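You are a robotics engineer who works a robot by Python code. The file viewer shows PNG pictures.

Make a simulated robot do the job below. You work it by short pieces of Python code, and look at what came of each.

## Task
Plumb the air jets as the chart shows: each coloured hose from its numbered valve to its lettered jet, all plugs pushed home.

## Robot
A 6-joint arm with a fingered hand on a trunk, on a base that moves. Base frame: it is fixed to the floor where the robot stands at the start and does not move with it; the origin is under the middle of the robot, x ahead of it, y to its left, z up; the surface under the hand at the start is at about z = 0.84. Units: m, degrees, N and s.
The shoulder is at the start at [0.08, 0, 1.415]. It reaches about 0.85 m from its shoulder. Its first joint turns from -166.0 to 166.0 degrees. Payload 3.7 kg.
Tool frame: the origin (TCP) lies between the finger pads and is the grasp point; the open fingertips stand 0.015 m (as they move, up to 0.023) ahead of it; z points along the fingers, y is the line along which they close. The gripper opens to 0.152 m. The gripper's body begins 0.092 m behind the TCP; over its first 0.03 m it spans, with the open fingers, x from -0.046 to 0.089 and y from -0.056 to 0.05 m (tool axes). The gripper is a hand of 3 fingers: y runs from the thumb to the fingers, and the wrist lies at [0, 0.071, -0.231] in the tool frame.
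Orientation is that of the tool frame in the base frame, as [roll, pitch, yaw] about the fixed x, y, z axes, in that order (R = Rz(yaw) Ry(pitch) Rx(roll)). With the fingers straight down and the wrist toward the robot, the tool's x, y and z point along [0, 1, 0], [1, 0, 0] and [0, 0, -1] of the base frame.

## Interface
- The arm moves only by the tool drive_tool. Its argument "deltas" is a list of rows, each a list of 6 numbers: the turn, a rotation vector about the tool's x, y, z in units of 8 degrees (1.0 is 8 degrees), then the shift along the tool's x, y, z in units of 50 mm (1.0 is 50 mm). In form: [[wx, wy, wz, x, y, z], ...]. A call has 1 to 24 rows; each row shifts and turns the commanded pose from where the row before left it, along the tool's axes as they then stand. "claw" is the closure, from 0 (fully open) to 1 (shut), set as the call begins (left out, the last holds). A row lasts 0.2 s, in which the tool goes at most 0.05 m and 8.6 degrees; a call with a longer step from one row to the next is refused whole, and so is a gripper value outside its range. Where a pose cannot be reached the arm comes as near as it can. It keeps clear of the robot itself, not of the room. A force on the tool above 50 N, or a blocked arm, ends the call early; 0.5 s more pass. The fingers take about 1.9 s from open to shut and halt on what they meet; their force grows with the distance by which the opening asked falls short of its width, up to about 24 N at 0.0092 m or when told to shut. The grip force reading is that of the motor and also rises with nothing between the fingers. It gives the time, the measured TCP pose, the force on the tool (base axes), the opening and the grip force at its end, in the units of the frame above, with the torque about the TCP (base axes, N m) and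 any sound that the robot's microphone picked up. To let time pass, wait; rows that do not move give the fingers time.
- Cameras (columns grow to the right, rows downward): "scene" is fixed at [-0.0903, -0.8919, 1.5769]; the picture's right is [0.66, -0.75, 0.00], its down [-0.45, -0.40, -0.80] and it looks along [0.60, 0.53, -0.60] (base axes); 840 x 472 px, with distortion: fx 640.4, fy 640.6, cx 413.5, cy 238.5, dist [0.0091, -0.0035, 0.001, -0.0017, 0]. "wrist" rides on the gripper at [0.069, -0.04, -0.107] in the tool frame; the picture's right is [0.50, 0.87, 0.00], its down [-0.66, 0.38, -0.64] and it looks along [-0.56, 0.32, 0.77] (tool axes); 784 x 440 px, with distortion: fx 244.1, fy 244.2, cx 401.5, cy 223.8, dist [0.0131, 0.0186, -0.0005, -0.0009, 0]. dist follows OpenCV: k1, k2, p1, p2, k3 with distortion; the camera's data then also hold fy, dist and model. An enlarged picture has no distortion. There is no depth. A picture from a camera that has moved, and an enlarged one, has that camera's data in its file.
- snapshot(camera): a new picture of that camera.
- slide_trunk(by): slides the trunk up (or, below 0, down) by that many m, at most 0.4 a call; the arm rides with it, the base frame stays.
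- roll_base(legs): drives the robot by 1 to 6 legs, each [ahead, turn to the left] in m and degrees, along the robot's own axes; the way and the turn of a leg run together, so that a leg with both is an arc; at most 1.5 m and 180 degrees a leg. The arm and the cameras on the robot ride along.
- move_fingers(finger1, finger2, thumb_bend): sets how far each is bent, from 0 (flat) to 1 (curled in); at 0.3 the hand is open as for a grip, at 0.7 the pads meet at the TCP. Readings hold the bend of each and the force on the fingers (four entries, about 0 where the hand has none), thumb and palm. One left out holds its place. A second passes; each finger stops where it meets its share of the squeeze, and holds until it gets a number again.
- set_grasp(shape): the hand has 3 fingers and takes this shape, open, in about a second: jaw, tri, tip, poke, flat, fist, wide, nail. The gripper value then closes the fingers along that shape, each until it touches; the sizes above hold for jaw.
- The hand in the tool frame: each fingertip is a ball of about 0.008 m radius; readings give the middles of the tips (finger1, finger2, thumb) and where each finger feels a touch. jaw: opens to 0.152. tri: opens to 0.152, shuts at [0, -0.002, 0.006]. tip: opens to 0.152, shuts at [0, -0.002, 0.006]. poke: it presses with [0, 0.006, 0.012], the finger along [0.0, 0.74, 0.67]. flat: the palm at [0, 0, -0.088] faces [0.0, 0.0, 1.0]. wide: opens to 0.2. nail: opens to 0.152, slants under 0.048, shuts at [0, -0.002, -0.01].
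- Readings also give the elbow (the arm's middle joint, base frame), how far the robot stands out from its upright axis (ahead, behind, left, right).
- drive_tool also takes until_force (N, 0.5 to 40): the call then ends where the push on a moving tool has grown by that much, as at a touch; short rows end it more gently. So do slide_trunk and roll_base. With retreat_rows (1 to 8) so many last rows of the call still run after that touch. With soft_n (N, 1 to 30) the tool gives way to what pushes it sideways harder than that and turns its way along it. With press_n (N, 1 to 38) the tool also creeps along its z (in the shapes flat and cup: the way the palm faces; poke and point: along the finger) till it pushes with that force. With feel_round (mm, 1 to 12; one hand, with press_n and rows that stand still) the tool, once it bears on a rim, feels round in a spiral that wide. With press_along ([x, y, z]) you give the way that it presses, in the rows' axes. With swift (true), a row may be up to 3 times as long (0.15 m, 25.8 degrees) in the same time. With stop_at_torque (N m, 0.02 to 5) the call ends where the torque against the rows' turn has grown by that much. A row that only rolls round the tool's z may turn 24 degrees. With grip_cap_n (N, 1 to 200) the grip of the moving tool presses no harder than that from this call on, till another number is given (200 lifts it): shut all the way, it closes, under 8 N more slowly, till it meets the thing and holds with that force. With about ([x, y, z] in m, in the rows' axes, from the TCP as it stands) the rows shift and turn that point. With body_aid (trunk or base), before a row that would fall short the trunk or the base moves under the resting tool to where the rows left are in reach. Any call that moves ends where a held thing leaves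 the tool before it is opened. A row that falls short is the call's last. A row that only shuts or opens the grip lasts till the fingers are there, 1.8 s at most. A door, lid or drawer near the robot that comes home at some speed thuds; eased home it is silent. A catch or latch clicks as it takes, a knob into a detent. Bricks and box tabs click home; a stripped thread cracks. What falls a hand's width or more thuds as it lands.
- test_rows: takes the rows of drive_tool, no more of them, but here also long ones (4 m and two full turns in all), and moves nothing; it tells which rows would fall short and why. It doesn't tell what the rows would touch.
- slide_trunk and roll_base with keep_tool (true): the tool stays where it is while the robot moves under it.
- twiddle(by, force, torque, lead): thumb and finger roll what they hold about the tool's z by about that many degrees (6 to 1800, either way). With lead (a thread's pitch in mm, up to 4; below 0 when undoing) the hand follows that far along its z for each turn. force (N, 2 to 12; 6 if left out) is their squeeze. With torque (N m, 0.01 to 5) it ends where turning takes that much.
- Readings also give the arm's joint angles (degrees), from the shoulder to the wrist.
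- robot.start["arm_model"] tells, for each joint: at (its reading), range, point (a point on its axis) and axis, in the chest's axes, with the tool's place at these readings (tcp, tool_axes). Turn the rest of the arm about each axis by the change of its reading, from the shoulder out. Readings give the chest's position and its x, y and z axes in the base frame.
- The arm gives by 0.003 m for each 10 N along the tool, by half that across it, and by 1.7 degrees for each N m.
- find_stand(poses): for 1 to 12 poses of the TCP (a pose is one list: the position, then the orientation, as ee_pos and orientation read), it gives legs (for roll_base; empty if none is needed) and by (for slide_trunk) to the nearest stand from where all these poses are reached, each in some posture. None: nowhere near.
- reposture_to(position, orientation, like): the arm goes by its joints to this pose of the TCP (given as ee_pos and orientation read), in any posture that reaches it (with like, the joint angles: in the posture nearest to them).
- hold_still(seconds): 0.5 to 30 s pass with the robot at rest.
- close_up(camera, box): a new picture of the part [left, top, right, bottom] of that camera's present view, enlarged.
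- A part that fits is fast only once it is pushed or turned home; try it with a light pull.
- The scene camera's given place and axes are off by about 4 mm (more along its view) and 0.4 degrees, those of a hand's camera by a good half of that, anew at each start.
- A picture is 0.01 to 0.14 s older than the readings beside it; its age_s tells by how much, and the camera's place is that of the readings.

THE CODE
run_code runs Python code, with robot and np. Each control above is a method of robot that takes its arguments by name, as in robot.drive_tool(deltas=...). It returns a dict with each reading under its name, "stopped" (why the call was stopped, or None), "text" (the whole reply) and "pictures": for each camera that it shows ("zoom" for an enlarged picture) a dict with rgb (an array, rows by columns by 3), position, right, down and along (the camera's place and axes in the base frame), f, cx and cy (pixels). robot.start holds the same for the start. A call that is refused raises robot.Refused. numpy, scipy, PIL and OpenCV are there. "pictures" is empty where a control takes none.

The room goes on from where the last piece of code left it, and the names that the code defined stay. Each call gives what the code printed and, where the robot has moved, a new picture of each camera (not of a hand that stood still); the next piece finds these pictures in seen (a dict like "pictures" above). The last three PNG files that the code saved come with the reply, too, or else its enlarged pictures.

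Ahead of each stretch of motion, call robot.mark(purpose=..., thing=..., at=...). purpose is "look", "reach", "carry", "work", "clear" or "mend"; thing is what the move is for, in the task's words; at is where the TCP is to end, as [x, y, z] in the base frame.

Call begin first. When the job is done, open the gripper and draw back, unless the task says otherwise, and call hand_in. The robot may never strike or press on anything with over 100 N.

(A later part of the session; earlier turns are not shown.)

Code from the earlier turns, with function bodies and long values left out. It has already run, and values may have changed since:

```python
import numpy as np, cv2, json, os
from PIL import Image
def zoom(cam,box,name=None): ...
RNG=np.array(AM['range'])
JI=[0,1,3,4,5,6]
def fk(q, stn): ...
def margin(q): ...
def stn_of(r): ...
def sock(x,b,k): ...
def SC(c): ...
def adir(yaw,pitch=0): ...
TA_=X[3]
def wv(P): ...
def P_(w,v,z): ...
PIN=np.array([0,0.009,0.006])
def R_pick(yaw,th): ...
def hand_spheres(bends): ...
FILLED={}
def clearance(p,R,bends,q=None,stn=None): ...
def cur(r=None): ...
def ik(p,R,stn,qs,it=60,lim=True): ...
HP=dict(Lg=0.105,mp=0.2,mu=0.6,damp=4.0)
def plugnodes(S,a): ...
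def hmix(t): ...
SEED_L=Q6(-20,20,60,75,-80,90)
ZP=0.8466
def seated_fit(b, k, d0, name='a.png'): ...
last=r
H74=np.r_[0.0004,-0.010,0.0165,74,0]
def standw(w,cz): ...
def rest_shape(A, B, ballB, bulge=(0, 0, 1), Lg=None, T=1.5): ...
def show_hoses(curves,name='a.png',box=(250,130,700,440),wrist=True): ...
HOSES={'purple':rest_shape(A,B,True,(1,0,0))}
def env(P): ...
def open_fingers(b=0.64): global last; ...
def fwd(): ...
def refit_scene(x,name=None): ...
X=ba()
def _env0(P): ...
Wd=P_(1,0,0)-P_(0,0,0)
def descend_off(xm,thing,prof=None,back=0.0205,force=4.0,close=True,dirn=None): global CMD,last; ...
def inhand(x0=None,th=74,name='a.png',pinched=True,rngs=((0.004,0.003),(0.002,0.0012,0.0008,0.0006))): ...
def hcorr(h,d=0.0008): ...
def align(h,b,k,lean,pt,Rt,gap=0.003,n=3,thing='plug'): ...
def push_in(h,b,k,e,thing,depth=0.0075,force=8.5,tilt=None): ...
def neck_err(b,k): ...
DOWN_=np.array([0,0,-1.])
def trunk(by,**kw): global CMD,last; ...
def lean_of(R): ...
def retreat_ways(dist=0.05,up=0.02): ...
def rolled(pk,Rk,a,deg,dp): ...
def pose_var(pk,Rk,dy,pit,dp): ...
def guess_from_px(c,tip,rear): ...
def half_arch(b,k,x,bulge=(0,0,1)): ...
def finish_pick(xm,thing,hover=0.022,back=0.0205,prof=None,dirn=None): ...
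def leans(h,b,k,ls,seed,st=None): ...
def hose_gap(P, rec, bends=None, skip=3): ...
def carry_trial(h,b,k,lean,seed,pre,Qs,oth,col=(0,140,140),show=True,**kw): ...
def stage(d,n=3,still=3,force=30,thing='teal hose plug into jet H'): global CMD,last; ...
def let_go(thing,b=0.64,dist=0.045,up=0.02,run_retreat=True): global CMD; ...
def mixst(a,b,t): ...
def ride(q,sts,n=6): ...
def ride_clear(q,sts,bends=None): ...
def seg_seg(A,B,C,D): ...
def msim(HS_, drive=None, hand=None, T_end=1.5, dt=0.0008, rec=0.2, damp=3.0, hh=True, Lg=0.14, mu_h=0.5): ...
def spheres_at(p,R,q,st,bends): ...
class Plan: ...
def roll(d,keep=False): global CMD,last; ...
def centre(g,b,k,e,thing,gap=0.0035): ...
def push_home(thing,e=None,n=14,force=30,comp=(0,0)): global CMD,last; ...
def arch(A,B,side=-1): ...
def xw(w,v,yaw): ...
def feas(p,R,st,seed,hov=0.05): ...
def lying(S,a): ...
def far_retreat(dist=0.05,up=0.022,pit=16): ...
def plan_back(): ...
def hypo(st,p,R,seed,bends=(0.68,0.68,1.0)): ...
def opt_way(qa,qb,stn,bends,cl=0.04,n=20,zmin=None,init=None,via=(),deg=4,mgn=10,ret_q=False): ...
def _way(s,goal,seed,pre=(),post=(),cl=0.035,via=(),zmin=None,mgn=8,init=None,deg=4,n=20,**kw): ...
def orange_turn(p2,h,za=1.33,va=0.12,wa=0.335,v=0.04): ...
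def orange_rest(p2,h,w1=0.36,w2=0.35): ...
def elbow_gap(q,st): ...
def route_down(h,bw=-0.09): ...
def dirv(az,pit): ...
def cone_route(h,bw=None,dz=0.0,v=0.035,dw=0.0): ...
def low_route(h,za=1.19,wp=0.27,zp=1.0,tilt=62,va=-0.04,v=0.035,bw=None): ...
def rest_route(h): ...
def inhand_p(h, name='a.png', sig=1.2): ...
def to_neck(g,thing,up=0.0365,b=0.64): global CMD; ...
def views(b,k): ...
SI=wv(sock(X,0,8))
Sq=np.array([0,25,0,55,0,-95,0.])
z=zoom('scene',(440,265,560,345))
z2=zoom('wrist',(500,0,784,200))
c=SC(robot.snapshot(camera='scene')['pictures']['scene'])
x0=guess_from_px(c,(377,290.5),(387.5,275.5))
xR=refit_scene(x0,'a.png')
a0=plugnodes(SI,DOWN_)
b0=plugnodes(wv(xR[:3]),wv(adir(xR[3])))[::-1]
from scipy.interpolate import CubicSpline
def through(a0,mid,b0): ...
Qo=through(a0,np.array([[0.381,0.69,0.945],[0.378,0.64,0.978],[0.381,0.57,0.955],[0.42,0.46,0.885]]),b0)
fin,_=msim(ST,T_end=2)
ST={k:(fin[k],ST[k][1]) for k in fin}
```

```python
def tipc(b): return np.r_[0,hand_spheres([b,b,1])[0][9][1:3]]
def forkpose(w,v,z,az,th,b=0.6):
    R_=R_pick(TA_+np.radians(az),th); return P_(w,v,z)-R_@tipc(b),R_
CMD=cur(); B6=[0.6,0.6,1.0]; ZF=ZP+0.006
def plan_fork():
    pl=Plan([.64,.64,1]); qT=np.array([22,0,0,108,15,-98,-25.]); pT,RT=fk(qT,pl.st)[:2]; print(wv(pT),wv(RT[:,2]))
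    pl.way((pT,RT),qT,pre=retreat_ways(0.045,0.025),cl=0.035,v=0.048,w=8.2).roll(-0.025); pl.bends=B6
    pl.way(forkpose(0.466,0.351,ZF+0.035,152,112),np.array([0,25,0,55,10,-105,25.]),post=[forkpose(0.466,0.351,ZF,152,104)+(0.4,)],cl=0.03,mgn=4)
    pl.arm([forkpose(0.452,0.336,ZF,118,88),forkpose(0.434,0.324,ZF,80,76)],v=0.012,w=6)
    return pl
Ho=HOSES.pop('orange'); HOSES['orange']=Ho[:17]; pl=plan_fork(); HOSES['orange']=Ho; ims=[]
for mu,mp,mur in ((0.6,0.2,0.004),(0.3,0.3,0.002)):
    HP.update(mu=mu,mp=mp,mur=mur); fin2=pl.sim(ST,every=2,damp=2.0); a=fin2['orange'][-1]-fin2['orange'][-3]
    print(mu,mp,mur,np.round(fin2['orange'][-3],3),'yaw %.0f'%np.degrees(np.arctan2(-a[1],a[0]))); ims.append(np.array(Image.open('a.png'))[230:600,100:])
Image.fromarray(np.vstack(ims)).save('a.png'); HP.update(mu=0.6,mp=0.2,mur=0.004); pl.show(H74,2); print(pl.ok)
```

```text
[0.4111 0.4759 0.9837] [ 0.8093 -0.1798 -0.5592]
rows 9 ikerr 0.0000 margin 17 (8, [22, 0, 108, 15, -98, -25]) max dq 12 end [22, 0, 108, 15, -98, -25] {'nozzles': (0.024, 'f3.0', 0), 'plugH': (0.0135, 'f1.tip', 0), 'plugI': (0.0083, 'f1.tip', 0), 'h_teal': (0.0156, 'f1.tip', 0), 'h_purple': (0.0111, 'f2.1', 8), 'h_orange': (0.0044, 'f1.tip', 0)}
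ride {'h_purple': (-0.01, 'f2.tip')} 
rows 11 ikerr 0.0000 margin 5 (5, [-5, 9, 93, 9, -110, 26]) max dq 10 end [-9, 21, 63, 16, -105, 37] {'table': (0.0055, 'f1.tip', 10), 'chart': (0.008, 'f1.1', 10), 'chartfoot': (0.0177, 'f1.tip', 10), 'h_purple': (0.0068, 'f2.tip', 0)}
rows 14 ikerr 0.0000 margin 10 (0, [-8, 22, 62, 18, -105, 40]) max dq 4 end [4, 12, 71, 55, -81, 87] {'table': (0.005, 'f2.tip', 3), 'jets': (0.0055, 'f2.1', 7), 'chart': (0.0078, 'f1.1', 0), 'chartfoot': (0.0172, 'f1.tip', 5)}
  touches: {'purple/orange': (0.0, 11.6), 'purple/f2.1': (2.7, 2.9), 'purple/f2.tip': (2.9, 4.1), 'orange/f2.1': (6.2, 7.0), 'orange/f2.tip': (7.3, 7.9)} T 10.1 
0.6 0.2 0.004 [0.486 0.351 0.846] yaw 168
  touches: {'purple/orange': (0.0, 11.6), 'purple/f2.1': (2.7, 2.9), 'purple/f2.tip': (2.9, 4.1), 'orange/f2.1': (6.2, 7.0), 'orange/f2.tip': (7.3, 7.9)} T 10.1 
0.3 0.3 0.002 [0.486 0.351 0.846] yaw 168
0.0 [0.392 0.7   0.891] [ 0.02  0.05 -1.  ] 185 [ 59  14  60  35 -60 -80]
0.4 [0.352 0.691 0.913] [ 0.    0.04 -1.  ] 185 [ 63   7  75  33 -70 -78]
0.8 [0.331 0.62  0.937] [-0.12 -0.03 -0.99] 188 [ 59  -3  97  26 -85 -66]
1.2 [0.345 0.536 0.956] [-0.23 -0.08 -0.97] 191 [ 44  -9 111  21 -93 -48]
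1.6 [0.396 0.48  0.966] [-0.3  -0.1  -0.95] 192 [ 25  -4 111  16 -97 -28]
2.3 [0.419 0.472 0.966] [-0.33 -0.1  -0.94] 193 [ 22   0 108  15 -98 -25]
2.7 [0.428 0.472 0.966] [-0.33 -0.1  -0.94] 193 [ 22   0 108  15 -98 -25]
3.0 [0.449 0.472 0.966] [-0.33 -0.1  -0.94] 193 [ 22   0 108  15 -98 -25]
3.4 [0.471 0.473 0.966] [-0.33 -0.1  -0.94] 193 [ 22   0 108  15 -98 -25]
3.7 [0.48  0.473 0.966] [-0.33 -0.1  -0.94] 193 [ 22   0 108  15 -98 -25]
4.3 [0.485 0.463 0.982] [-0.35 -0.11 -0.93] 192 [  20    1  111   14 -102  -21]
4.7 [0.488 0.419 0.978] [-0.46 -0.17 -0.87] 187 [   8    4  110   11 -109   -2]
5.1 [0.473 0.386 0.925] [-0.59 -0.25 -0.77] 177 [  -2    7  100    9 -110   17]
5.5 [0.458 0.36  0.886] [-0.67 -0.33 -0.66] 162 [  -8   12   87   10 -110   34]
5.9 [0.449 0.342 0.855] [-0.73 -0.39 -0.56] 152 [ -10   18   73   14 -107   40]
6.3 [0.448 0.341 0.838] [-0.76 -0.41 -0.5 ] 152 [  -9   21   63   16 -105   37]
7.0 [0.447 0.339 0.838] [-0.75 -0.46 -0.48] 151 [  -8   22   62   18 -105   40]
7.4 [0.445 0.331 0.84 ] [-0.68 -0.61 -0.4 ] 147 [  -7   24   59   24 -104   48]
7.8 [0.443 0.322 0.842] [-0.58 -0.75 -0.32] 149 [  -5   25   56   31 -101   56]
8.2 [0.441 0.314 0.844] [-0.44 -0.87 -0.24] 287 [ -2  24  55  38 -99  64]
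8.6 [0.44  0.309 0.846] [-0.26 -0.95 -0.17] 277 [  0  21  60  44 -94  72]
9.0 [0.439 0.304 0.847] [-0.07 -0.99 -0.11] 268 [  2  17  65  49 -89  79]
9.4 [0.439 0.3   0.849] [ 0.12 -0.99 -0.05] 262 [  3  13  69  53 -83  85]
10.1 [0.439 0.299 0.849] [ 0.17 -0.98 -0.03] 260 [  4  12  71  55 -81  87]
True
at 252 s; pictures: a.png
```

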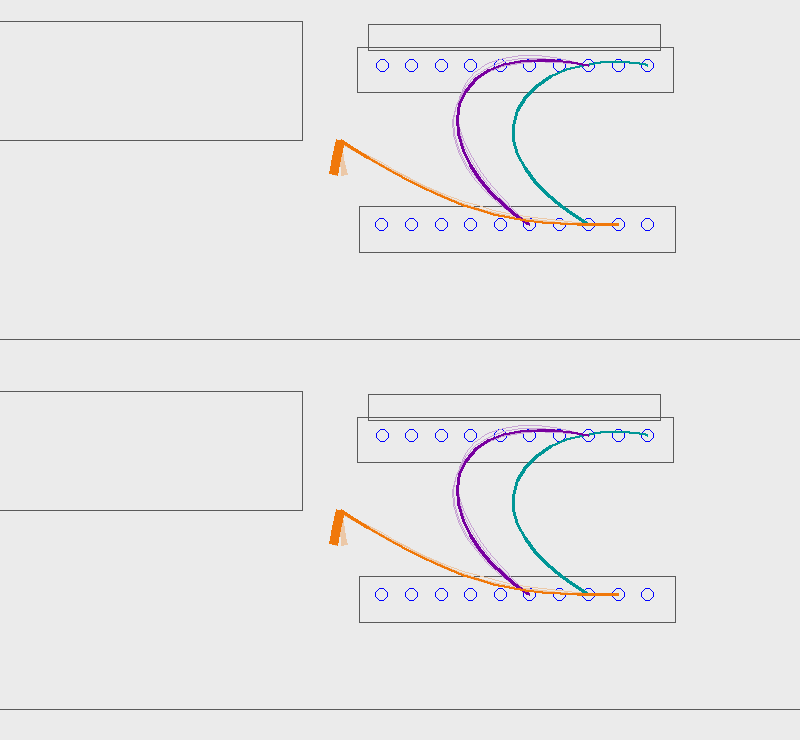

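```python
def comb_ways(az=105,th=74): return [forkpose(0.475,0.358,ZF,az,th,0.64),forkpose(0.470,0.344,ZF,az,th,0.64),forkpose(0.447,0.334,ZF,az-3,th,0.64),forkpose(0.432,0.324,ZF,az-7,th,0.64)]
def plan_comb():
    pl=Plan([.64,.64,1]); qT=np.array([10,8,0,85,35,-96,40.]); pT,RT=fk(qT,pl.st)[:2]; print(wv(pT),wv(RT[:,2]))
    pl.way((pT,RT),qT,pre=retreat_ways(0.045,0.025),cl=0.035,v=0.048,w=8.2).roll(-0.01)
    p_,R_=forkpose(0.473,0.380,ZF,105,74,0.64)
    pl.way(pose_var(p_,R_,-3,10,np.array([0,0,0.04])),SEED_L,post=[(p_,R_,0.35)],cl=0.03,mgn=4)
    pl.arm(comb_ways(),v=0.009,w=6)
    return pl
HOSES['orange']=Ho[:17]; pl=plan_comb(); HOSES['orange']=Ho; ims=[]
for mu,mp,mur in ((0.6,0.2,0.004),(0.3,0.3,0.002),(1.0,0.3,0.01)):
    HP.update(mu=mu,mp=mp,mur=mur); fin2=pl.sim(ST,every=2,damp=2.0); a=fin2['orange'][-1]-fin2['orange'][-3]
    print(mu,mp,mur,np.round(fin2['orange'][-3],3),'yaw %.0f'%np.degrees(np.arctan2(-a[1],a[0]))); ims.append(np.array(Image.open('a.png'))[230:600,100:])
Image.fromarray(np.vstack(ims)).save('a.png'); HP.update(mu=0.6,mp=0.2,mur=0.004); pl.show(H74,3); print(pl.ok)
```

```text
[0.407  0.403  0.8907] [ 0.4722 -0.0399 -0.8806]
rows 42 ikerr 0.0000 margin 9 (10, [87, 18, 111, 77, -106, -63]) max dq 12 end [10, 8, 85, 35, -96, 40] {'jets': (-0.0031, 'f2.tip', 41), 'nozzles': (0.0248, 'f3.0', 0), 'plugF': (0.0096, 'f2.0', 24), 'plugH': (0.0152, 'f1.tip', 0), 'plugI': (0.0083, 'f1.tip', 0), 'h_teal': (-0.0095, 'f2.1', 24), 'h_purple': (-0.0119, 'f1.0', 24), 'h_orange': (-0.0132, 'f3.0', 25)}
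ride {'jets': (-0.001, 'f2.tip'), 'h_orange': (-0.008, 'f2.1')} 
rows 10 ikerr 0.0000 margin 12 (4, [7, 21, 70, 43, -103, 71]) max dq 9 end [11, 34, 33, 48, -97, 56] {'table': (0.0055, 'f1.tip', 9), 'valves': (0.0168, 'f1.0', 9), 'h_purple': (0.0168, 'flange', 9), 'h_orange': (0.0141, 'f2.0', 9)}
rows 11 ikerr 0.0000 margin 18 (7, [6, 22, 53, 52, -97, 68]) max dq 5 end [5, 17, 63, 54, -95, 73] {'table': (0.0055, 'f1.tip', 9), 'jets': (0.0039, 'f2.1', 8), 'valves': (0.0157, 'f1.1', 2), 'chart': (0.0059, 'cam', 4), 'h_purple': (0.0191, 'flange', 0), 'h_orange': (0.0184, 'f2.0', 0)}
  touches: {'purple/orange': (0.0, 17.5), 'orange/f3.0': (4.4, 4.6), 'orange/f2.0': (4.6, 9.8), 'purple/f3.0': (4.6, 5.2), 'teal/f2.tip': (4.9, 5.0), 'purple/f2.0': (4.9, 5.6), 'purple/f3.1': (5.2, 5.4), 'purple/f3.tip': (5.4, 5.4), 'purple/f2.tip': (5.4, 5.6), 'purple/f2.1': (5.5, 5.6), 'orange/f2.tip': (8.2, 17.5), 'orange/f2.1': (8.4, 15.3), 'orange/f1.tip': (14.7, 14.7)} T 16.0 
0.6 0.2 0.004 [0.399 0.325 0.846] yaw 164
  touches: {'purple/orange': (0.0, 17.5), 'orange/f3.0': (4.4, 4.6), 'orange/f2.0': (4.6, 11.2), 'purple/f3.0': (4.6, 5.2), 'teal/f2.tip': (4.9, 5.0), 'purple/f2.0': (4.9, 5.6), 'purple/f3.1': (5.2, 5.4), 'purple/f2.tip': (5.4, 5.6), 'purple/f2.1': (5.5, 5.6), 'orange/f2.tip': (8.3, 11.4), 'orange/f2.1': (9.4, 11.4), 'orange/f1.tip': (12.5, 13.8)} T 16.0 
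0.3 0.3 0.002 [0.506 0.365 0.846] yaw -88
  touches: {'purple/orange': (0.0, 17.5), 'orange/f3.0': (4.4, 4.7), 'orange/f2.0': (4.6, 11.3), 'purple/f3.0': (4.6, 5.2), 'teal/f2.tip': (4.9, 5.0), 'purple/f2.0': (4.9, 5.6), 'purple/f3.1': (5.2, 5.3), 'purple/f3.tip': (5.4, 5.4), 'purple/f2.tip': (5.4, 5.6), 'purple/f2.1': (5.5, 5.6), 'orange/f2.tip': (8.3, 15.9), 'orange/f2.1': (9.4, 14.0), 'orange/f1.tip': (12.5, 17.5)} T 16.0 
1.0 0.3 0.01 [0.431 0.327 0.846] yaw 64
0.0 [0.392 0.7   0.891] [ 0.02  0.05 -1.  ] 185 [ 59  14  60  35 -60 -80]
0.6 [0.344 0.72  0.964] [ 0.08  0.05 -1.  ] 184 [ 68   9  80  37 -76 -80]
1.2 [0.333 0.765 1.101] [ 0.25  0.07 -0.96] 181 [ 74  13  95  46 -89 -71]
1.8 [0.294 0.759 1.234] [ 0.43  0.09 -0.9 ] 185 [  82   17  109   61 -102  -64]
2.4 [0.254 0.723 1.309] [ 0.68 -0.04 -0.73] 195 [  88   18  108   84 -104  -64]
3.0 [0.286 0.749 1.273] [ 0.82 -0.23 -0.52] 181 [ 81  12  92  92 -90 -66]
3.6 [0.361 0.745 1.164] [ 0.79 -0.38 -0.48] 164 [ 68   8  79  91 -76 -63]
4.2 [0.427 0.684 1.051] [ 0.65 -0.53 -0.54] 162 [ 55   5  71  85 -64 -54]
4.8 [0.472 0.584 0.957] [ 0.44 -0.66 -0.61] 167 [ 38   3  68  74 -55 -40]
5.4 [0.499 0.456 0.906] [ 0.19 -0.72 -0.67] 175 [ 17   2  71  57 -48 -15]
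6.0 [0.521 0.324 0.936] [ 0.06 -0.71 -0.7 ] 179 [ -6   3  82  34 -47  20]
6.6 [0.523 0.23  1.035] [ 0.11 -0.74 -0.66] 176 [-23   6  99  13 -56  56]
7.2 [0.503 0.268 1.072] [ 0.17 -0.75 -0.64] 163 [-24  10 111   5 -78  77]
7.8 [0.467 0.352 0.967] [-0.11 -0.75 -0.65] 163 [ -6   8 102  21 -89  62]
8.4 [0.41  0.394 0.874] [-0.34 -0.82 -0.46] 185 [ 10   8  85  35 -96  40]
9.3 [0.422 0.394 0.874] [-0.34 -0.82 -0.46] 185 [ 10   8  85  35 -96  40]
9.8 [0.462 0.394 0.874] [-0.34 -0.82 -0.46] 185 [ 10   8  85  35 -96  40]
10.4 [0.487 0.395 0.874] [-0.34 -0.82 -0.46] 185 [ 10   8  85  35 -96  40]
11.2 [0.501 0.382 0.894] [-0.33 -0.86 -0.38] 186 [   8   15   81   37 -101   53]
11.8 [0.476 0.365 0.886] [-0.24 -0.95 -0.21] 240 [   7   21   70   43 -103   71]
12.4 [0.468 0.359 0.862] [-0.24 -0.97 -0.07] 284 [   9   27   50   47 -101   65]
13.3 [0.468 0.359 0.848] [-0.26 -0.97 -0.  ] 285 [ 11  34  33  48 -97  56]
13.9 [0.469 0.34  0.848] [-0.26 -0.97  0.  ] 285 [  9  33  35  49 -96  58]
14.5 [0.459 0.32  0.848] [-0.24 -0.97 -0.  ] 284 [  6  28  44  51 -97  63]
15.1 [0.438 0.309 0.848] [-0.18 -0.98 -0.  ] 281 [  6  20  57  53 -96  70]
16.0 [0.429 0.302 0.848] [-0.14 -0.99 -0.  ] 278 [  5  17  63  54 -95  73]
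True
at 252 s; pictures: a.png
```

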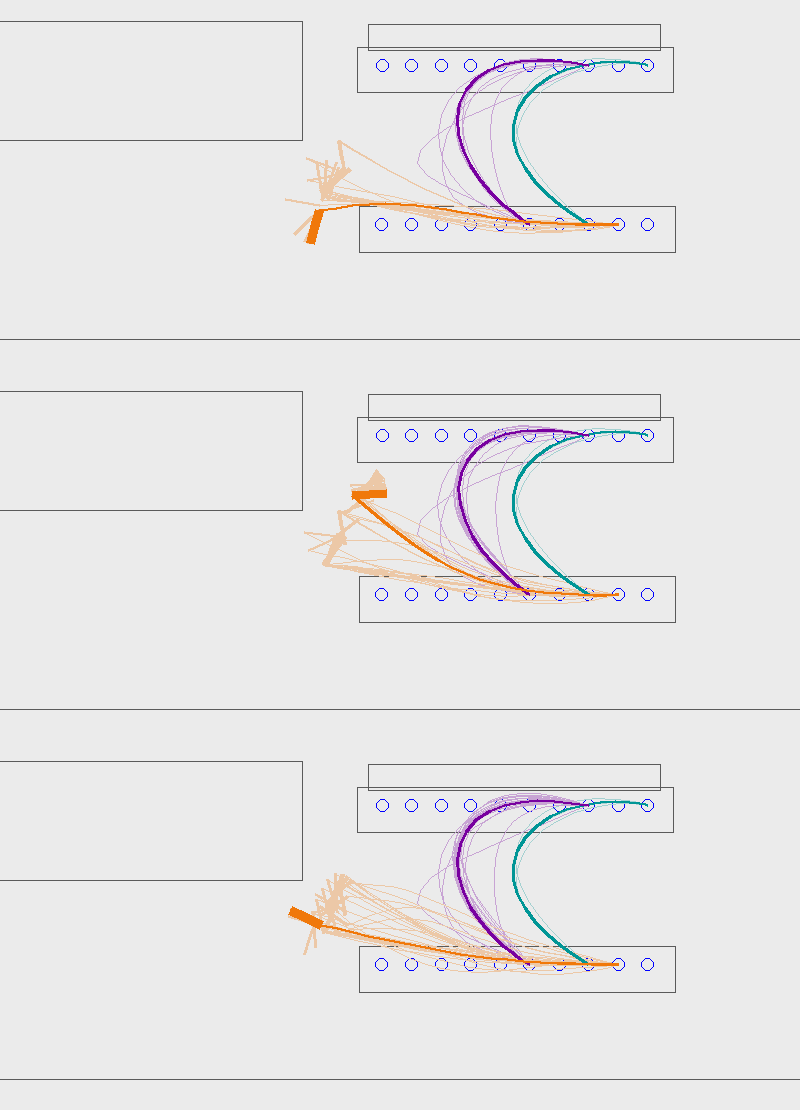

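```python
import inspect, time
from PIL import Image
s=robot.snapshot(camera='scene'); 
Image.fromarray(s['pictures']['scene']['rgb']).resize((1680,944),Image.LANCZOS).save('/tmp/sc.png')
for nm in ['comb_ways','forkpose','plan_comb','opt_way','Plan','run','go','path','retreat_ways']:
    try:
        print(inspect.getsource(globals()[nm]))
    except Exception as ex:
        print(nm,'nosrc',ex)
```

```text
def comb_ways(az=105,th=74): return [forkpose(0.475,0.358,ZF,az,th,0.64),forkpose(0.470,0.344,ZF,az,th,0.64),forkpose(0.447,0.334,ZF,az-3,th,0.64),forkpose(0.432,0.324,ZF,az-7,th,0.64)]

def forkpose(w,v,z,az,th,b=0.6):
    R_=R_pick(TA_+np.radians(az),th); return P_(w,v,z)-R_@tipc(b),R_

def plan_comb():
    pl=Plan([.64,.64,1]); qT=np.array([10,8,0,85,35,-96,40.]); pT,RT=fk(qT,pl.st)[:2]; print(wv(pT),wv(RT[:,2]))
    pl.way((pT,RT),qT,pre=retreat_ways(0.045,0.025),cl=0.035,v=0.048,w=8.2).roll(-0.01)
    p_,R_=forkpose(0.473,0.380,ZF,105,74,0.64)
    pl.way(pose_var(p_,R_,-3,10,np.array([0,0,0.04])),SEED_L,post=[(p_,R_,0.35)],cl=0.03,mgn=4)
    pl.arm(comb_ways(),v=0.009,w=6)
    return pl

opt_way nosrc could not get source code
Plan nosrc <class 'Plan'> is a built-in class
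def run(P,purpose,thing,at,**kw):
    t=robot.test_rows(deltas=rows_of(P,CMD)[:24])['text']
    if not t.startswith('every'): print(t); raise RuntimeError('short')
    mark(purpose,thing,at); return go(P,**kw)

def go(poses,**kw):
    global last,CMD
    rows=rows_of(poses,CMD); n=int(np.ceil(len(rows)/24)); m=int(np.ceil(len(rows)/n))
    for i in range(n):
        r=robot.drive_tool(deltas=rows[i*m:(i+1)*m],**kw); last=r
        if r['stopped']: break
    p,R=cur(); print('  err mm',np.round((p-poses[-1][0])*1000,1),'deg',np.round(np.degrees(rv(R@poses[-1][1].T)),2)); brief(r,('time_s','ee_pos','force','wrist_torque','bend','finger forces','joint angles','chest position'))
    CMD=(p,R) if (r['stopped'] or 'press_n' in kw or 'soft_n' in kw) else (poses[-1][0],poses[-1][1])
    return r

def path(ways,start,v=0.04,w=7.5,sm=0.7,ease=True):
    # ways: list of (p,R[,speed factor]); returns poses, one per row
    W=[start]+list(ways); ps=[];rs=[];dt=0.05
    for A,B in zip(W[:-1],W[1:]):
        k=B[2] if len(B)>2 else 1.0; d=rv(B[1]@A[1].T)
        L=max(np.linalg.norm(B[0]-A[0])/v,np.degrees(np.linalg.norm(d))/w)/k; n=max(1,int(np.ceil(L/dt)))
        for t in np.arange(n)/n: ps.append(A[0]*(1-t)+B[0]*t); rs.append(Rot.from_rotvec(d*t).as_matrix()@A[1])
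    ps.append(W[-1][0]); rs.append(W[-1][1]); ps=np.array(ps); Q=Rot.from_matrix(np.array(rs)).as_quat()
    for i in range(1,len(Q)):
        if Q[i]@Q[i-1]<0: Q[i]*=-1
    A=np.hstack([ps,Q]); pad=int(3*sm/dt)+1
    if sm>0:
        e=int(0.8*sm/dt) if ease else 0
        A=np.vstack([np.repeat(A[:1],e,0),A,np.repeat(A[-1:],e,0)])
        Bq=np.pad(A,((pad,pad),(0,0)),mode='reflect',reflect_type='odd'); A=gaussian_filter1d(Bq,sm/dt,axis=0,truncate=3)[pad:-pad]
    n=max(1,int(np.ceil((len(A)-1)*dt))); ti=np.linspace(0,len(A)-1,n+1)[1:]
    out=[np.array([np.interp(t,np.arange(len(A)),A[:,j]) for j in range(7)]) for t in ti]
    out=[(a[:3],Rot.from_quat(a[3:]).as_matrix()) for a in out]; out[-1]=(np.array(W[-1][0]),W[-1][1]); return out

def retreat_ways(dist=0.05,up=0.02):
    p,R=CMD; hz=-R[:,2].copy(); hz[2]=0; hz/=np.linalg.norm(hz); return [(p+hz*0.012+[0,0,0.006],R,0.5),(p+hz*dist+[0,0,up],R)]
at 252 s; pictures: sc.png
```

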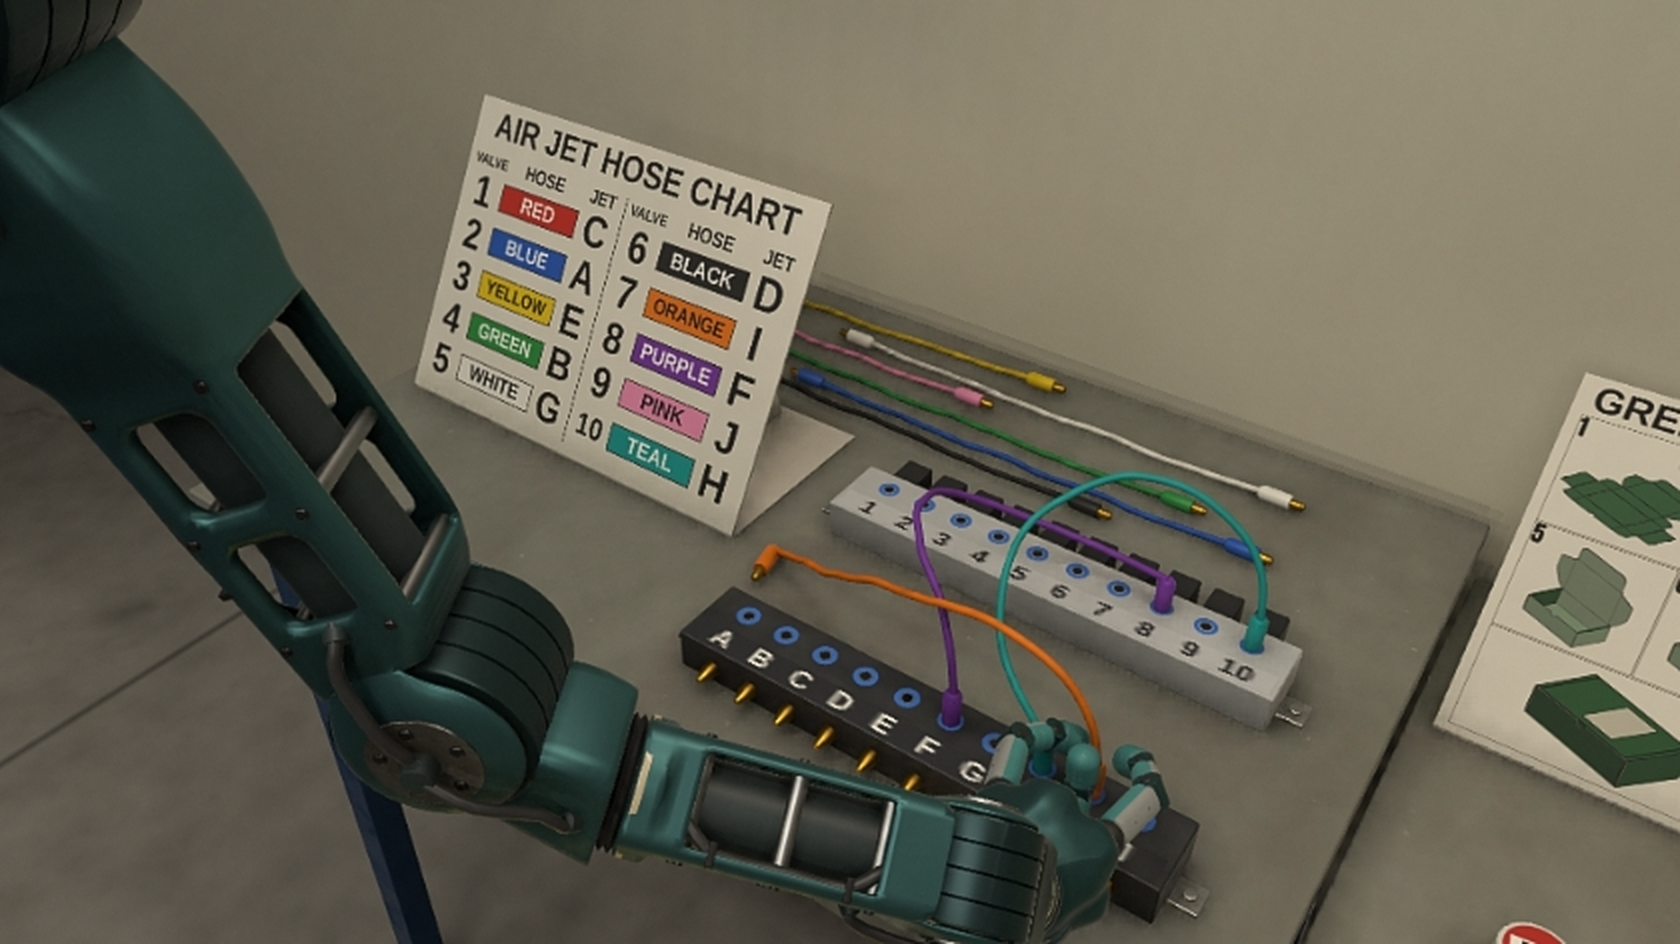

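```python
import types
fs=[k for k,v in globals().items() if isinstance(v,types.FunctionType)]
print(fs)
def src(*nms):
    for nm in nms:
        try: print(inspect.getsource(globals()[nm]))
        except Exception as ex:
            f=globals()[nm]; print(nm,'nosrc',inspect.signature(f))
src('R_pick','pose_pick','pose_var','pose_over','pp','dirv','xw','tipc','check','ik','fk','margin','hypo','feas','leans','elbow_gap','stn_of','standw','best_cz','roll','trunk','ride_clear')
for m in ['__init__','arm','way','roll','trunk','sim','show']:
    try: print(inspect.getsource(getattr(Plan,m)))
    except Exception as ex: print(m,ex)
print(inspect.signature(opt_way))
```

```text
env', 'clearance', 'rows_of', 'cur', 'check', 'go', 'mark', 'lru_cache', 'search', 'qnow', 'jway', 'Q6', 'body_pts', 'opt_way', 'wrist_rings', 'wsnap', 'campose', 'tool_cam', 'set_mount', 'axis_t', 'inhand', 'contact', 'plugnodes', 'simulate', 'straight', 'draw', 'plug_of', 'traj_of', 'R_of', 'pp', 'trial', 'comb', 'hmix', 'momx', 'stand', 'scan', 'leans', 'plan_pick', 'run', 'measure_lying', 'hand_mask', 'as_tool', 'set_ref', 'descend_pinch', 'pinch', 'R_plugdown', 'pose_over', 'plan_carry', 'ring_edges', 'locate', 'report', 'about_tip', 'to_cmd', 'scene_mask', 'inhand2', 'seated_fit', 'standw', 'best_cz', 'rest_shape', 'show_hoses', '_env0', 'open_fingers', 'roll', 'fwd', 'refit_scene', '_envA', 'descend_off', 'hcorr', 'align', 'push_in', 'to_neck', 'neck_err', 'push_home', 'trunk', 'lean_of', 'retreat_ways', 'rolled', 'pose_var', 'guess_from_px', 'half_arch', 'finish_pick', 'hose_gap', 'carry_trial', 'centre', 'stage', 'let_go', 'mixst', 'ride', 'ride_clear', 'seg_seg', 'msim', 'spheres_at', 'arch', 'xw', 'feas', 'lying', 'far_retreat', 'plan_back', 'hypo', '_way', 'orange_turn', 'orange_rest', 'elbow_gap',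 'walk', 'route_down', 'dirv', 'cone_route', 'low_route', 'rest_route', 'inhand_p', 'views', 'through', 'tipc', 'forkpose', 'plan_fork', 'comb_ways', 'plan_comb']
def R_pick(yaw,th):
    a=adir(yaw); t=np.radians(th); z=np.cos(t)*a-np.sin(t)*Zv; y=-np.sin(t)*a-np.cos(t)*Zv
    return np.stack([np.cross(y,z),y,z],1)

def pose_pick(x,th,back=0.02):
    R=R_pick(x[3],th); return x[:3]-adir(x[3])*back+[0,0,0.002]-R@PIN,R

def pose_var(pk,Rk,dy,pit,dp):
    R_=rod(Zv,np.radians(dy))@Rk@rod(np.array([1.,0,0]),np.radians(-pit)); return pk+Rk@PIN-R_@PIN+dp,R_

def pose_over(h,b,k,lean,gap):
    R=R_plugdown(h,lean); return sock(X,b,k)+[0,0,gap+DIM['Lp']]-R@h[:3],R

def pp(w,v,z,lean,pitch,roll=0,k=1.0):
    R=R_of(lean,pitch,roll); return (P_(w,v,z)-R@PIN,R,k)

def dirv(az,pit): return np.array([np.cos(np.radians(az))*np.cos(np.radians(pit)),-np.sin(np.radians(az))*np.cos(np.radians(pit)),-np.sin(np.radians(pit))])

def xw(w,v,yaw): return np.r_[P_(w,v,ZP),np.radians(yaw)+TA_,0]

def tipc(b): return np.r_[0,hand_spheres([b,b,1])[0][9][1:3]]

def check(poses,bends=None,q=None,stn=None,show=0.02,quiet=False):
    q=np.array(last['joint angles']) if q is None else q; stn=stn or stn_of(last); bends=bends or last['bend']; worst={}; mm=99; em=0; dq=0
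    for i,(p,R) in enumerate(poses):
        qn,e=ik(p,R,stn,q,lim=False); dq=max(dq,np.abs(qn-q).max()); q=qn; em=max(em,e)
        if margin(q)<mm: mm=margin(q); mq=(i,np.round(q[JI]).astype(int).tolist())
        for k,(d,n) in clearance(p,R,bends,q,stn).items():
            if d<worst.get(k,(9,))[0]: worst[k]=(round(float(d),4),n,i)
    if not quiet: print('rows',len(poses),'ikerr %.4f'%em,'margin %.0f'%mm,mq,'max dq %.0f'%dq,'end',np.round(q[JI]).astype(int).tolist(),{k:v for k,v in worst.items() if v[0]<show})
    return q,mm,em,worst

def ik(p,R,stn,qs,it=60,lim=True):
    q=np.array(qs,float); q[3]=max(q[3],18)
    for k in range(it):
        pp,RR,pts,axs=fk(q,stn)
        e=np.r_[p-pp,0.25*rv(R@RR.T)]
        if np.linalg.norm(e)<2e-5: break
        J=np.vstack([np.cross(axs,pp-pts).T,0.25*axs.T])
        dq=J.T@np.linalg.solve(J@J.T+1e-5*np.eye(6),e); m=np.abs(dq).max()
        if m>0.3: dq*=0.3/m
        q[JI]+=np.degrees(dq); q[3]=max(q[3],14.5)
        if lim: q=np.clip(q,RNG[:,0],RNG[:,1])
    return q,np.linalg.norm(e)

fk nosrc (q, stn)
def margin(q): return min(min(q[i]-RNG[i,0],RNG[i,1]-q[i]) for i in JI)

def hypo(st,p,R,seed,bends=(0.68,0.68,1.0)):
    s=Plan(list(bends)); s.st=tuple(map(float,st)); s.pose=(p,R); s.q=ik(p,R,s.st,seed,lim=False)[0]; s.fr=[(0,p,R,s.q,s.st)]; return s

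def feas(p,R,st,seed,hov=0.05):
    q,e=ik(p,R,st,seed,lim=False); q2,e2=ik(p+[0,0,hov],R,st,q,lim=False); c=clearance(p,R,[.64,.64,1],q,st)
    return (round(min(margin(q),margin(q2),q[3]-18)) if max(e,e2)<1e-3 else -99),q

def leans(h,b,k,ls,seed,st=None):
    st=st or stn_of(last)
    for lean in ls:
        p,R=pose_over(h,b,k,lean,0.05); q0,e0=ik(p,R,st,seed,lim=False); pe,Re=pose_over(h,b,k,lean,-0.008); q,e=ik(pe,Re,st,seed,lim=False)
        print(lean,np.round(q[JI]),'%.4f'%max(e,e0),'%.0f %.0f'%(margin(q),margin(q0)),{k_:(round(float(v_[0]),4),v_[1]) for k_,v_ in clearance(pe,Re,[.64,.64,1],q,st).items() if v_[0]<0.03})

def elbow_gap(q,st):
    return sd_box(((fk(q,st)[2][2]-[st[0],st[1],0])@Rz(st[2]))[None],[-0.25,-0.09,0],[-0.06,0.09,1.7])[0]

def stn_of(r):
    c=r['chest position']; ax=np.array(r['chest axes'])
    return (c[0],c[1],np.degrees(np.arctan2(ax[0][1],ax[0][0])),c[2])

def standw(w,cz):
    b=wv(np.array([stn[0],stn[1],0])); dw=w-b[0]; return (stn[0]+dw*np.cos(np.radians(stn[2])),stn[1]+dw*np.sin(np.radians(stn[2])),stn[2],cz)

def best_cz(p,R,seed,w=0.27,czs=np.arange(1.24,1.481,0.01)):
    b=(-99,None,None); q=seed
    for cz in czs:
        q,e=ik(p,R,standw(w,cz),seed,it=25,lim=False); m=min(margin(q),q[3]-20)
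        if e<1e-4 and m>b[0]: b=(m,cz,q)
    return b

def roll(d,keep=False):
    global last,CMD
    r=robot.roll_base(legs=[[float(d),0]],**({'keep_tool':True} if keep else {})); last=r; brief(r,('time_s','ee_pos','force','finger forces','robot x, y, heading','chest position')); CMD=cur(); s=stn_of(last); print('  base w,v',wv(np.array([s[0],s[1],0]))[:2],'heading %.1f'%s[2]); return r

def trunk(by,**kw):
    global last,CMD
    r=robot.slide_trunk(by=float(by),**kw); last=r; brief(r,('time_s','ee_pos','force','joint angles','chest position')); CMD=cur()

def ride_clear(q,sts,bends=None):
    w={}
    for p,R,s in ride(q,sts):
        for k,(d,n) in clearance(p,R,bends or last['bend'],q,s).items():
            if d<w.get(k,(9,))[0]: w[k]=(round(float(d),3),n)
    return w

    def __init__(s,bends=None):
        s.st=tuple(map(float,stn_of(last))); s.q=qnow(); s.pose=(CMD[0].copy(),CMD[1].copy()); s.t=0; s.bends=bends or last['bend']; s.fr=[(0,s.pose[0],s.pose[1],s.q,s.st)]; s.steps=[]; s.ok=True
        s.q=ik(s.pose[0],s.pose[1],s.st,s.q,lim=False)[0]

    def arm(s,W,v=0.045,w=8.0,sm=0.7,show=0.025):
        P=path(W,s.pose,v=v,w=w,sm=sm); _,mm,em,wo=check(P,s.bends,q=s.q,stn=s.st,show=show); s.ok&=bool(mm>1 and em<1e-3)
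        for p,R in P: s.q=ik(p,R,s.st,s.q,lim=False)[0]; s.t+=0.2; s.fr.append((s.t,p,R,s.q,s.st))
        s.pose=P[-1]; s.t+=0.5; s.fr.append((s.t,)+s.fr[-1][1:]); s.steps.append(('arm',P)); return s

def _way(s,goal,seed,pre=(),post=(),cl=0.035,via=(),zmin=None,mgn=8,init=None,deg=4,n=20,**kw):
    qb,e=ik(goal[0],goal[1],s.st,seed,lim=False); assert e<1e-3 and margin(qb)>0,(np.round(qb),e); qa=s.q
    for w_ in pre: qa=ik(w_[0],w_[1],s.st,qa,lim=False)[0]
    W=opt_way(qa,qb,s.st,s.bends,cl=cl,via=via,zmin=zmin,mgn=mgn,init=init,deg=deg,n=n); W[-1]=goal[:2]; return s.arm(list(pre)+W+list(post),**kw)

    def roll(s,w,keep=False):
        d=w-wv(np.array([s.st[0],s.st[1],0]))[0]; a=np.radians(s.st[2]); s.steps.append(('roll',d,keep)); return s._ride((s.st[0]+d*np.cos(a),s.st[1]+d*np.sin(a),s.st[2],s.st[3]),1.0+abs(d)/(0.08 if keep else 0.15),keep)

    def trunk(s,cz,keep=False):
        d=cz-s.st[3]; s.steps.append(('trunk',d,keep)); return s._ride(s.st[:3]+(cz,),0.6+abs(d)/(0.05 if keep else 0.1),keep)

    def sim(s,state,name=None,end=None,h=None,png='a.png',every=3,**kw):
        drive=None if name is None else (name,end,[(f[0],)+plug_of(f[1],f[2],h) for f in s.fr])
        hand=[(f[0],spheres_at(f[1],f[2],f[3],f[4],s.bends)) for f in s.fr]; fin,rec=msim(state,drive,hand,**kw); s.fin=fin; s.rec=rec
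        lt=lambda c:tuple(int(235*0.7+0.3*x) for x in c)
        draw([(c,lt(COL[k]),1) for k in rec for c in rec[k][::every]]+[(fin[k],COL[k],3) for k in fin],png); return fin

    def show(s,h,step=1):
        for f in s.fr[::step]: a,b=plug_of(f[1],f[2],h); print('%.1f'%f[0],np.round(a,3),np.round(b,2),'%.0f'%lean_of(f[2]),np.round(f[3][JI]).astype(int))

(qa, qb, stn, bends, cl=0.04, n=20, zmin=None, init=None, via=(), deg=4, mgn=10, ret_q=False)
at 252 s; pictures: none, as the robot has not moved
```

```python
print(wv(cur()[0]),stn_of(last),RNG)
for bw in (-0.081,-0.05,-0.02,0.0,0.03):
    for cz in (1.44,1.465):
        st=standw(bw,cz); o=[]
        for (p,R) in [forkpose(0.473,0.380,ZF,105,74,0.64)]+comb_ways():
            m,q=feas(p,R,st,SEED_L,hov=0.03); o.append(m)
        print(bw,cz,o,np.round(q[JI]))
print(np.round(Ho,3))
print(np.round(HOSES['purple'],3))
```

```text
[0.3784 0.7012 0.9048] (-0.0443, -0.4127, np.float64(5.071491250718677), 1.464) [[-164.  164.]
 [ -66.  124.]
 [   0.    0.]
 [   2.  147.]
 [-164.  164.]
 [-115.   55.]
 [-172.  172.]]
-0.081 1.44 [-99, -99, -99, -3, 18] [  4.  32.  42.  54. -92.  70.]
-0.081 1.465 [-99, -99, -99, -99, 6] [  4.  38.  24.  54. -84.  60.]
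-0.05 1.44 [-99, -99, 1, 13, 15] [  5.  24.  57.  54. -96.  75.]
-0.05 1.465 [-99, -99, -99, 14, 19] [  5.  26.  47.  54. -91.  69.]
-0.02 1.44 [8, 9, 10, 10, 13] [  5.  17.  67.  54. -98.  78.]
-0.02 1.465 [1, 5, 13, 14, 16] [  5.  19.  59.  54. -94.  72.]
0.0 1.44 [5, 7, 8, 9, 12] [  5.  13.  73.  55. -99.  79.]
0.0 1.465 [9, 11, 12, 12, 15] [  5.  15.  65.  54. -96.  74.]
0.03 1.44 [2, 4, 6, 7, 10] [   6.    8.   80.   55. -101.   80.]
0.03 1.465 [6, 8, 9, 10, 13] [  6.   9.  74.  54. -97.  75.]
[[0.381 0.698 0.865]
 [0.381 0.698 0.886]
 [0.381 0.698 0.908]
 [0.381 0.694 0.929]
 [0.381 0.682 0.948]
 [0.381 0.665 0.961]
 [0.382 0.645 0.97 ]
 [0.383 0.624 0.973]
 [0.385 0.602 0.973]
 [0.387 0.581 0.969]
 [0.39  0.56  0.962]
 [0.395 0.541 0.954]
 [0.4   0.522 0.944]
 [0.406 0.504 0.934]
 [0.413 0.486 0.923]
 [0.42  0.468 0.912]
 [0.428 0.451 0.901]
 [0.437 0.434 0.891]
 [0.446 0.417 0.881]
 [0.456 0.4   0.872]
 [0.466 0.382 0.863]
 [0.476 0.365 0.855]
 [0.486 0.348 0.847]
 [0.465 0.352 0.847]
 [0.444 0.357 0.847]]
[[0.382 0.587 0.865]
 [0.382 0.587 0.886]
 [0.382 0.587 0.908]
 [0.383 0.585 0.929]
 [0.388 0.577 0.949]
 [0.396 0.567 0.966]
 [0.408 0.554 0.98 ]
 [0.421 0.54  0.989]
 [0.437 0.526 0.994]
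 [0.455 0.514 0.995]
 [0.475 0.504 0.992]
 [0.495 0.498 0.986]
 [0.515 0.497 0.977]
 [0.534 0.5   0.967]
 [0.55  0.508 0.955]
 [0.564 0.52  0.944]
 [0.575 0.536 0.934]
 [0.582 0.555 0.925]
 [0.586 0.575 0.918]
 [0.587 0.596 0.914]
 [0.586 0.618 0.911]
 [0.584 0.64  0.909]
 [0.581 0.661 0.907]
 [0.581 0.661 0.885]
 [0.581 0.661 0.864]]
at 252 s; pictures: none, as the robot has not moved
```

```python
print(ST.keys(), {k:v[1] for k,v in ST.items()})
def plan_comb2(bw=-0.005,hz=0.085):
    pl=Plan([.64,.64,1]); d=bw-wv(np.array([pl.st[0],pl.st[1],0]))[0]; a=np.radians(pl.st[2]); sh=np.array([np.cos(a),np.sin(a),0])*d
    p_,R_=forkpose(0.473,0.380,ZF,105,74,0.64)
    pT,RT=pose_var(p_,R_,-3,12,np.array([0,0,hz])-Wd*0.03)
    pl.way((pT-sh,RT),SEED_L,pre=retreat_ways(0.045,0.025),cl=0.035,v=0.048,w=8.2,zmin=0.92).roll(bw)
    pl.arm([pose_var(p_,R_,-1,4,np.array([0,0,0.03])),(p_,R_,0.35)])
    return pl
pl=plan_comb2(); pl.show(H74,2); print(pl.ok)
```

```text
dict_keys(['teal', 'purple', 'orange']) {'teal': (1, 1), 'purple': (1, 1), 'orange': (1, 0)}
rows 20 ikerr 0.0000 margin 2 (19, [6, 15, 88, 45, -113, 86]) max dq 16 end [6, 15, 88, 45, -113, 86] {'nozzles': (0.0236, 'f3.0', 0), 'plugH': (0.0138, 'f1.tip', 0), 'plugI': (0.0077, 'f1.tip', 0), 'h_teal': (0.0157, 'f1.tip', 0), 'h_orange': (0.0035, 'f1.tip', 0)}
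ride {} 
rows 5 ikerr 0.0000 margin 5 (0, [7, 18, 80, 46, -110, 81]) max dq 13 end [11, 32, 37, 48, -98, 57] {'table': (0.0055, 'f1.tip', 4), 'valves': (0.0168, 'f1.0', 4), 'h_purple': (0.0168, 'flange', 4), 'h_orange': (-0.0077, 'f2.1', 4)}
0.0 [0.392 0.7   0.891] [ 0.02  0.05 -1.  ] 185 [ 59  14  60  35 -60 -80]
0.4 [0.357 0.699 0.916] [ 0.03  0.01 -1.  ] 185 [ 64   9  71  36 -70 -80]
0.8 [0.349 0.676 0.963] [ 0.09 -0.2  -0.98] 186 [ 67   7  81  41 -85 -70]
1.2 [0.39  0.656 1.001] [ 0.05 -0.4  -0.92] 183 [ 58   7  90  42 -92 -45]
1.6 [0.447 0.621 1.025] [ 0.01 -0.52 -0.85] 176 [ 44   8  99  37 -94 -14]
2.0 [0.473 0.561 1.038] [ 0.03 -0.65 -0.76] 169 [ 31   7 107  34 -95  16]
2.4 [0.463 0.493 1.034] [ 0.03 -0.78 -0.63] 167 [ 20   6 113  34 -97  41]
2.8 [0.431 0.433 1.013] [-0.01 -0.87 -0.5 ] 169 [  12    5  116   36 -102   61]
3.2 [0.393 0.389 0.984] [-0.07 -0.92 -0.39] 173 [   8    6  112   39 -106   76]
3.6 [0.366 0.365 0.952] [-0.15 -0.95 -0.29] 186 [   6   10  102   43 -110   84]
4.0 [0.358 0.359 0.929] [-0.2  -0.96 -0.21] 282 [   6   15   88   45 -113   86]
4.7 [0.361 0.359 0.929] [-0.2  -0.96 -0.21] 282 [   6   15   88   45 -113   86]
5.1 [0.383 0.359 0.929] [-0.2  -0.96 -0.21] 282 [   6   15   88   45 -113   86]
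5.5 [0.413 0.36  0.929] [-0.2  -0.96 -0.21] 282 [   6   15   88   45 -113   86]
5.9 [0.436 0.36  0.929] [-0.2  -0.96 -0.21] 282 [   6   15   88   45 -113   86]
6.4 [0.439 0.36  0.929] [-0.2  -0.96 -0.21] 282 [   6   15   88   45 -113   86]
6.8 [0.46  0.359 0.888] [-0.23 -0.97 -0.1 ] 284 [   9   22   66   47 -106   73]
7.2 [0.468 0.359 0.855] [-0.25 -0.97 -0.02] 285 [  11   29   44   48 -100   60]
7.9 [0.468 0.359 0.848] [-0.26 -0.97 -0.  ] 285 [ 11  32  37  48 -98  57]
True
at 252 s; pictures: none, as the robot has not moved
```

```python
S_,N_=hand_spheres([.64,.64,1]); print(np.round(S_[9],4),np.round(S_[19],4),np.round(S_[29],4))
for az in (50,60,75,90,105):
  for (w_,v_) in ((0.471,0.374),(0.45,0.33)):
    p,R=forkpose(w_,v_,ZF+0.002,az,74,0.64); o=[]
    for bw in (-0.081,-0.04,0.0,0.04,0.08):
        m,q=feas(p,R,standw(bw,1.465),SEED_L,hov=0.03); o.append(m)
    st=standw(0.0,1.465); q=ik(p,R,st,SEED_L,lim=False)[0]
    print(az,(w_,v_),o,np.round(q[JI]),{k:(round(float(v[0]),4),v[1]) for k,v in clearance(p,R,[.64,.64,1],q,st).items() if v[0]<0.025 and k!='table'})
z=zoom('scene',(350,250,560,390),'a.png')
show_hoses([(Ho,(0,255,255)),(HOSES['purple'],(255,255,0))],name='b.png',box=(350,230,600,400))
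```

```text
[0.0169 0.0098 0.0062 0.008 ] [-0.0169  0.0098  0.0062  0.008 ] [ 0.     0.029 -0.042  0.008]
50 (0.471, 0.374) [40, 50, 48, 46, 45] [ 10.   4.  80.  55. -63. 102.] {'jets': (0.0142, 'f2.1'), 'h_orange': (0.0002, 'f2.tip')}
50 (0.45, 0.33) [48, 55, 54, 47, 42] [  2.  -0.  85.  52. -57. 108.] {'h_orange': (0.0006, 'f1.tip')}
60 (0.471, 0.374) [32, 42, 39, 37, 35] [ 12.   8.  75.  56. -72.  94.] {'jets': (0.0125, 'f2.1'), 'h_orange': (0.0016, 'f2.tip')}
60 (0.45, 0.33) [42, 46, 45, 44, 43] [  5.   3.  81.  55. -67.  99.] {'h_orange': (0.0011, 'f1.1')}
75 (0.471, 0.374) [13, 31, 27, 25, 23] [ 13.  14.  67.  57. -83.  83.] {'jets': (0.014, 'f2.1'), 'h_purple': (0.0231, 'wrist'), 'h_orange': (0.0049, 'f2.tip')}
75 (0.45, 0.33) [30, 34, 32, 30, 29] [  6.   8.  74.  57. -79.  89.] {'jets': (0.0209, 'f2.1'), 'h_orange': (0.0038, 'f1.tip')}
90 (0.471, 0.374) [-99, 19, 17, 14, 12] [ 12.  21.  56.  54. -93.  72.] {'jets': (0.0184, 'f2.1'), 'valves': (0.024, 'f1.1'), 'h_purple': (0.0184, 'flange'), 'h_orange': (0.0031, 'f1.tip')}
90 (0.45, 0.33) [7, 23, 20, 18, 17] [  6.  15.  66.  55. -90.  78.] {'jets': (0.0117, 'f2.1'), 'chart': (0.018, 'cam'), 'chartfoot': (0.0249, 'f1.tip'), 'h_orange': (0.0067, 'f1.tip')}
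105 (0.471, 0.374) [-99, -99, 9, 5, 2] [  11.   29.   42.   49. -100.   59.] {'valves': (0.0194, 'f1.1'), 'chart': (0.0228, 'cam'), 'h_purple': (0.0215, 'flange'), 'h_orange': (-0.0035, 'f2.1')}
105 (0.45, 0.33) [-99, 15, 11, 8, 6] [  5.  22.  55.  52. -99.  67.] {'jets': (0.0093, 'f2.1'), 'chart': (0.0227, 'cam'), 'chartfoot': (0.0221, 'f1.tip'), 'h_orange': (0.0106, 'f1.tip')}
at 252 s; pictures: a.png, b.png
```

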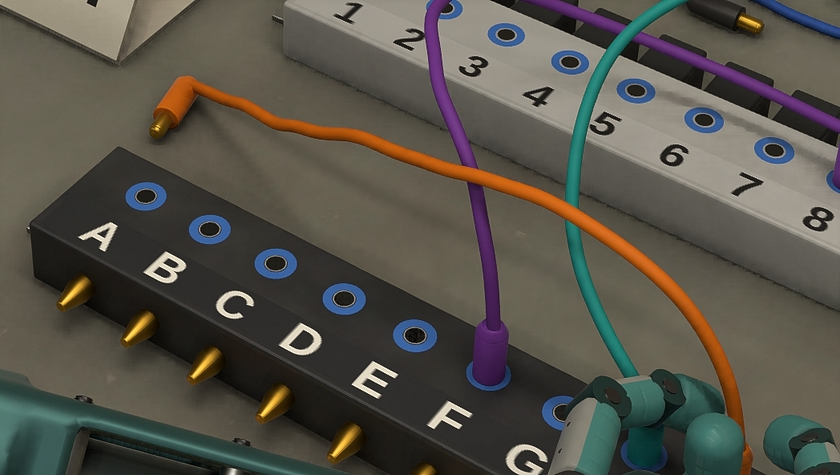

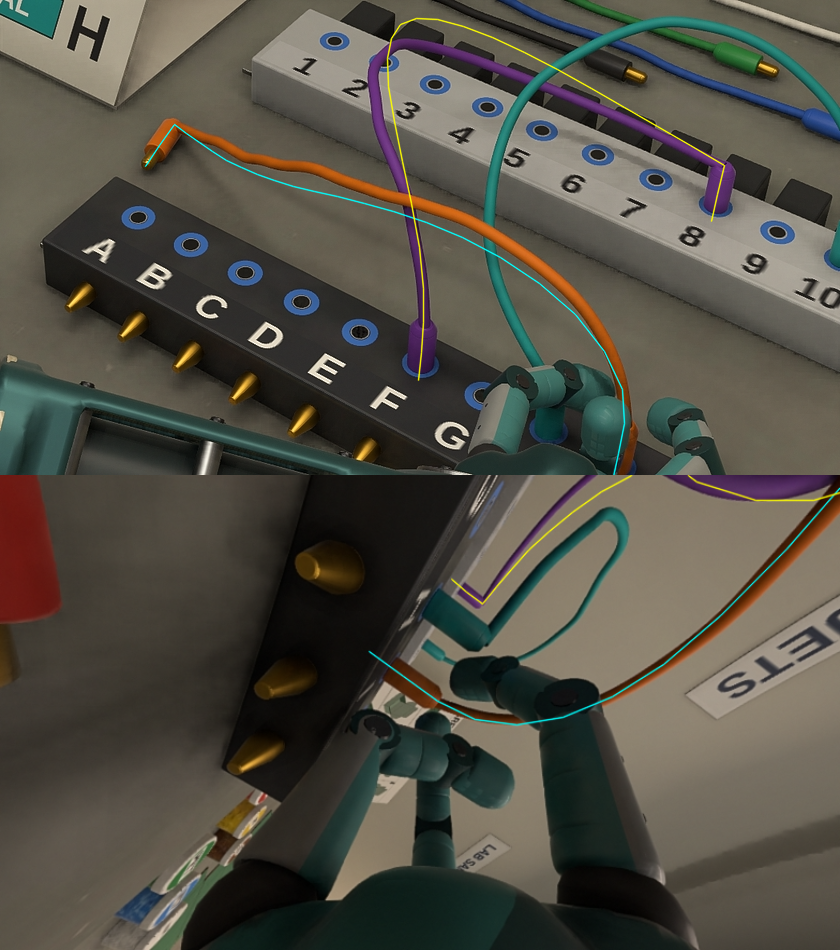

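```python
def comb_sim(W,bw=-0.081,png='a.png',v=0.010,w=5,quiet=False):
    st=standw(bw,1.464); p0,R0=W[0][:2]; s=hypo(st,p0+[0,0,0.04],R0,SEED_L,bends=(0.64,0.64,1)); s.arm([(p0,R0,1.5)]+list(W[1:]),v=v,w=w,show=0.012)
    fin=s.sim({k:ST[k] for k in ('purple','orange')},png=png); Q=fin['orange']; a=Q[-1]-Q[-3]; S=Q[-1]-a/np.linalg.norm(a)*0.013
    p,R=s.pose; print('  -> shoulder',np.round(S,3),'az %.0f'%(np.degrees(np.arctan2(-a[1],a[0]))%360),'fork',np.round(wv(p+R@tipc(0.64)),3),'T %.1f'%s.t,'margin',round(margin(s.q)))
    for c in s.rec['orange'][::2]:
        a=c[-1]-c[-3]; print('     rear',np.round(c[-3],3),'az %.0f'%(np.degrees(np.arctan2(-a[1],a[0]))%360)) if not quiet else None
    return s
F=lambda w,v,az,z=ZF: forkpose(w,v,z,az,74,0.64)
t0=time.time()
s=comb_sim([F(0.466,0.385,68,ZF+0.002),F(0.474,0.362,72),F(0.472,0.345,80),F(0.462,0.332,85)])
print(time.time()-t0)
```

```text
rows 10 ikerr 0.0000 margin 18 (8, [6, 40, 20, 60, -74, 65]) max dq 6 end [5, 40, 21, 59, -75, 64] {'table': (0.0055, 'f1.tip', 8), 'jets': (0.011, 'f2.1', 3), 'chart': (0.0105, 'cam', 9), 'h_orange': (-0.0057, 'f1.tip', 7)}
  touches: {'purple/orange': (0.0, 4.0), 'orange/f2.tip': (0.9, 4.0), 'orange/f1.tip': (1.2, 1.8)} T 2.5 
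  -> shoulder [0.474 0.314 0.846] az 54 fork [0.462 0.332 0.853] T 2.5 margin 19
     rear [0.486 0.348 0.847] az 193
     rear [0.486 0.349 0.846] az 190
     rear [0.486 0.349 0.846] az 189
     rear [0.486 0.349 0.846] az 165
     rear [0.478 0.335 0.846] az 160
     rear [0.461 0.339 0.846] az 99
     rear [0.456 0.338 0.846] az 64
     rear [0.456 0.338 0.846] az 54
     rear [0.456 0.338 0.846] az 54
     rear [0.456 0.338 0.846] az 54
1.6190431118011475
at 252 s; pictures: a.png
```

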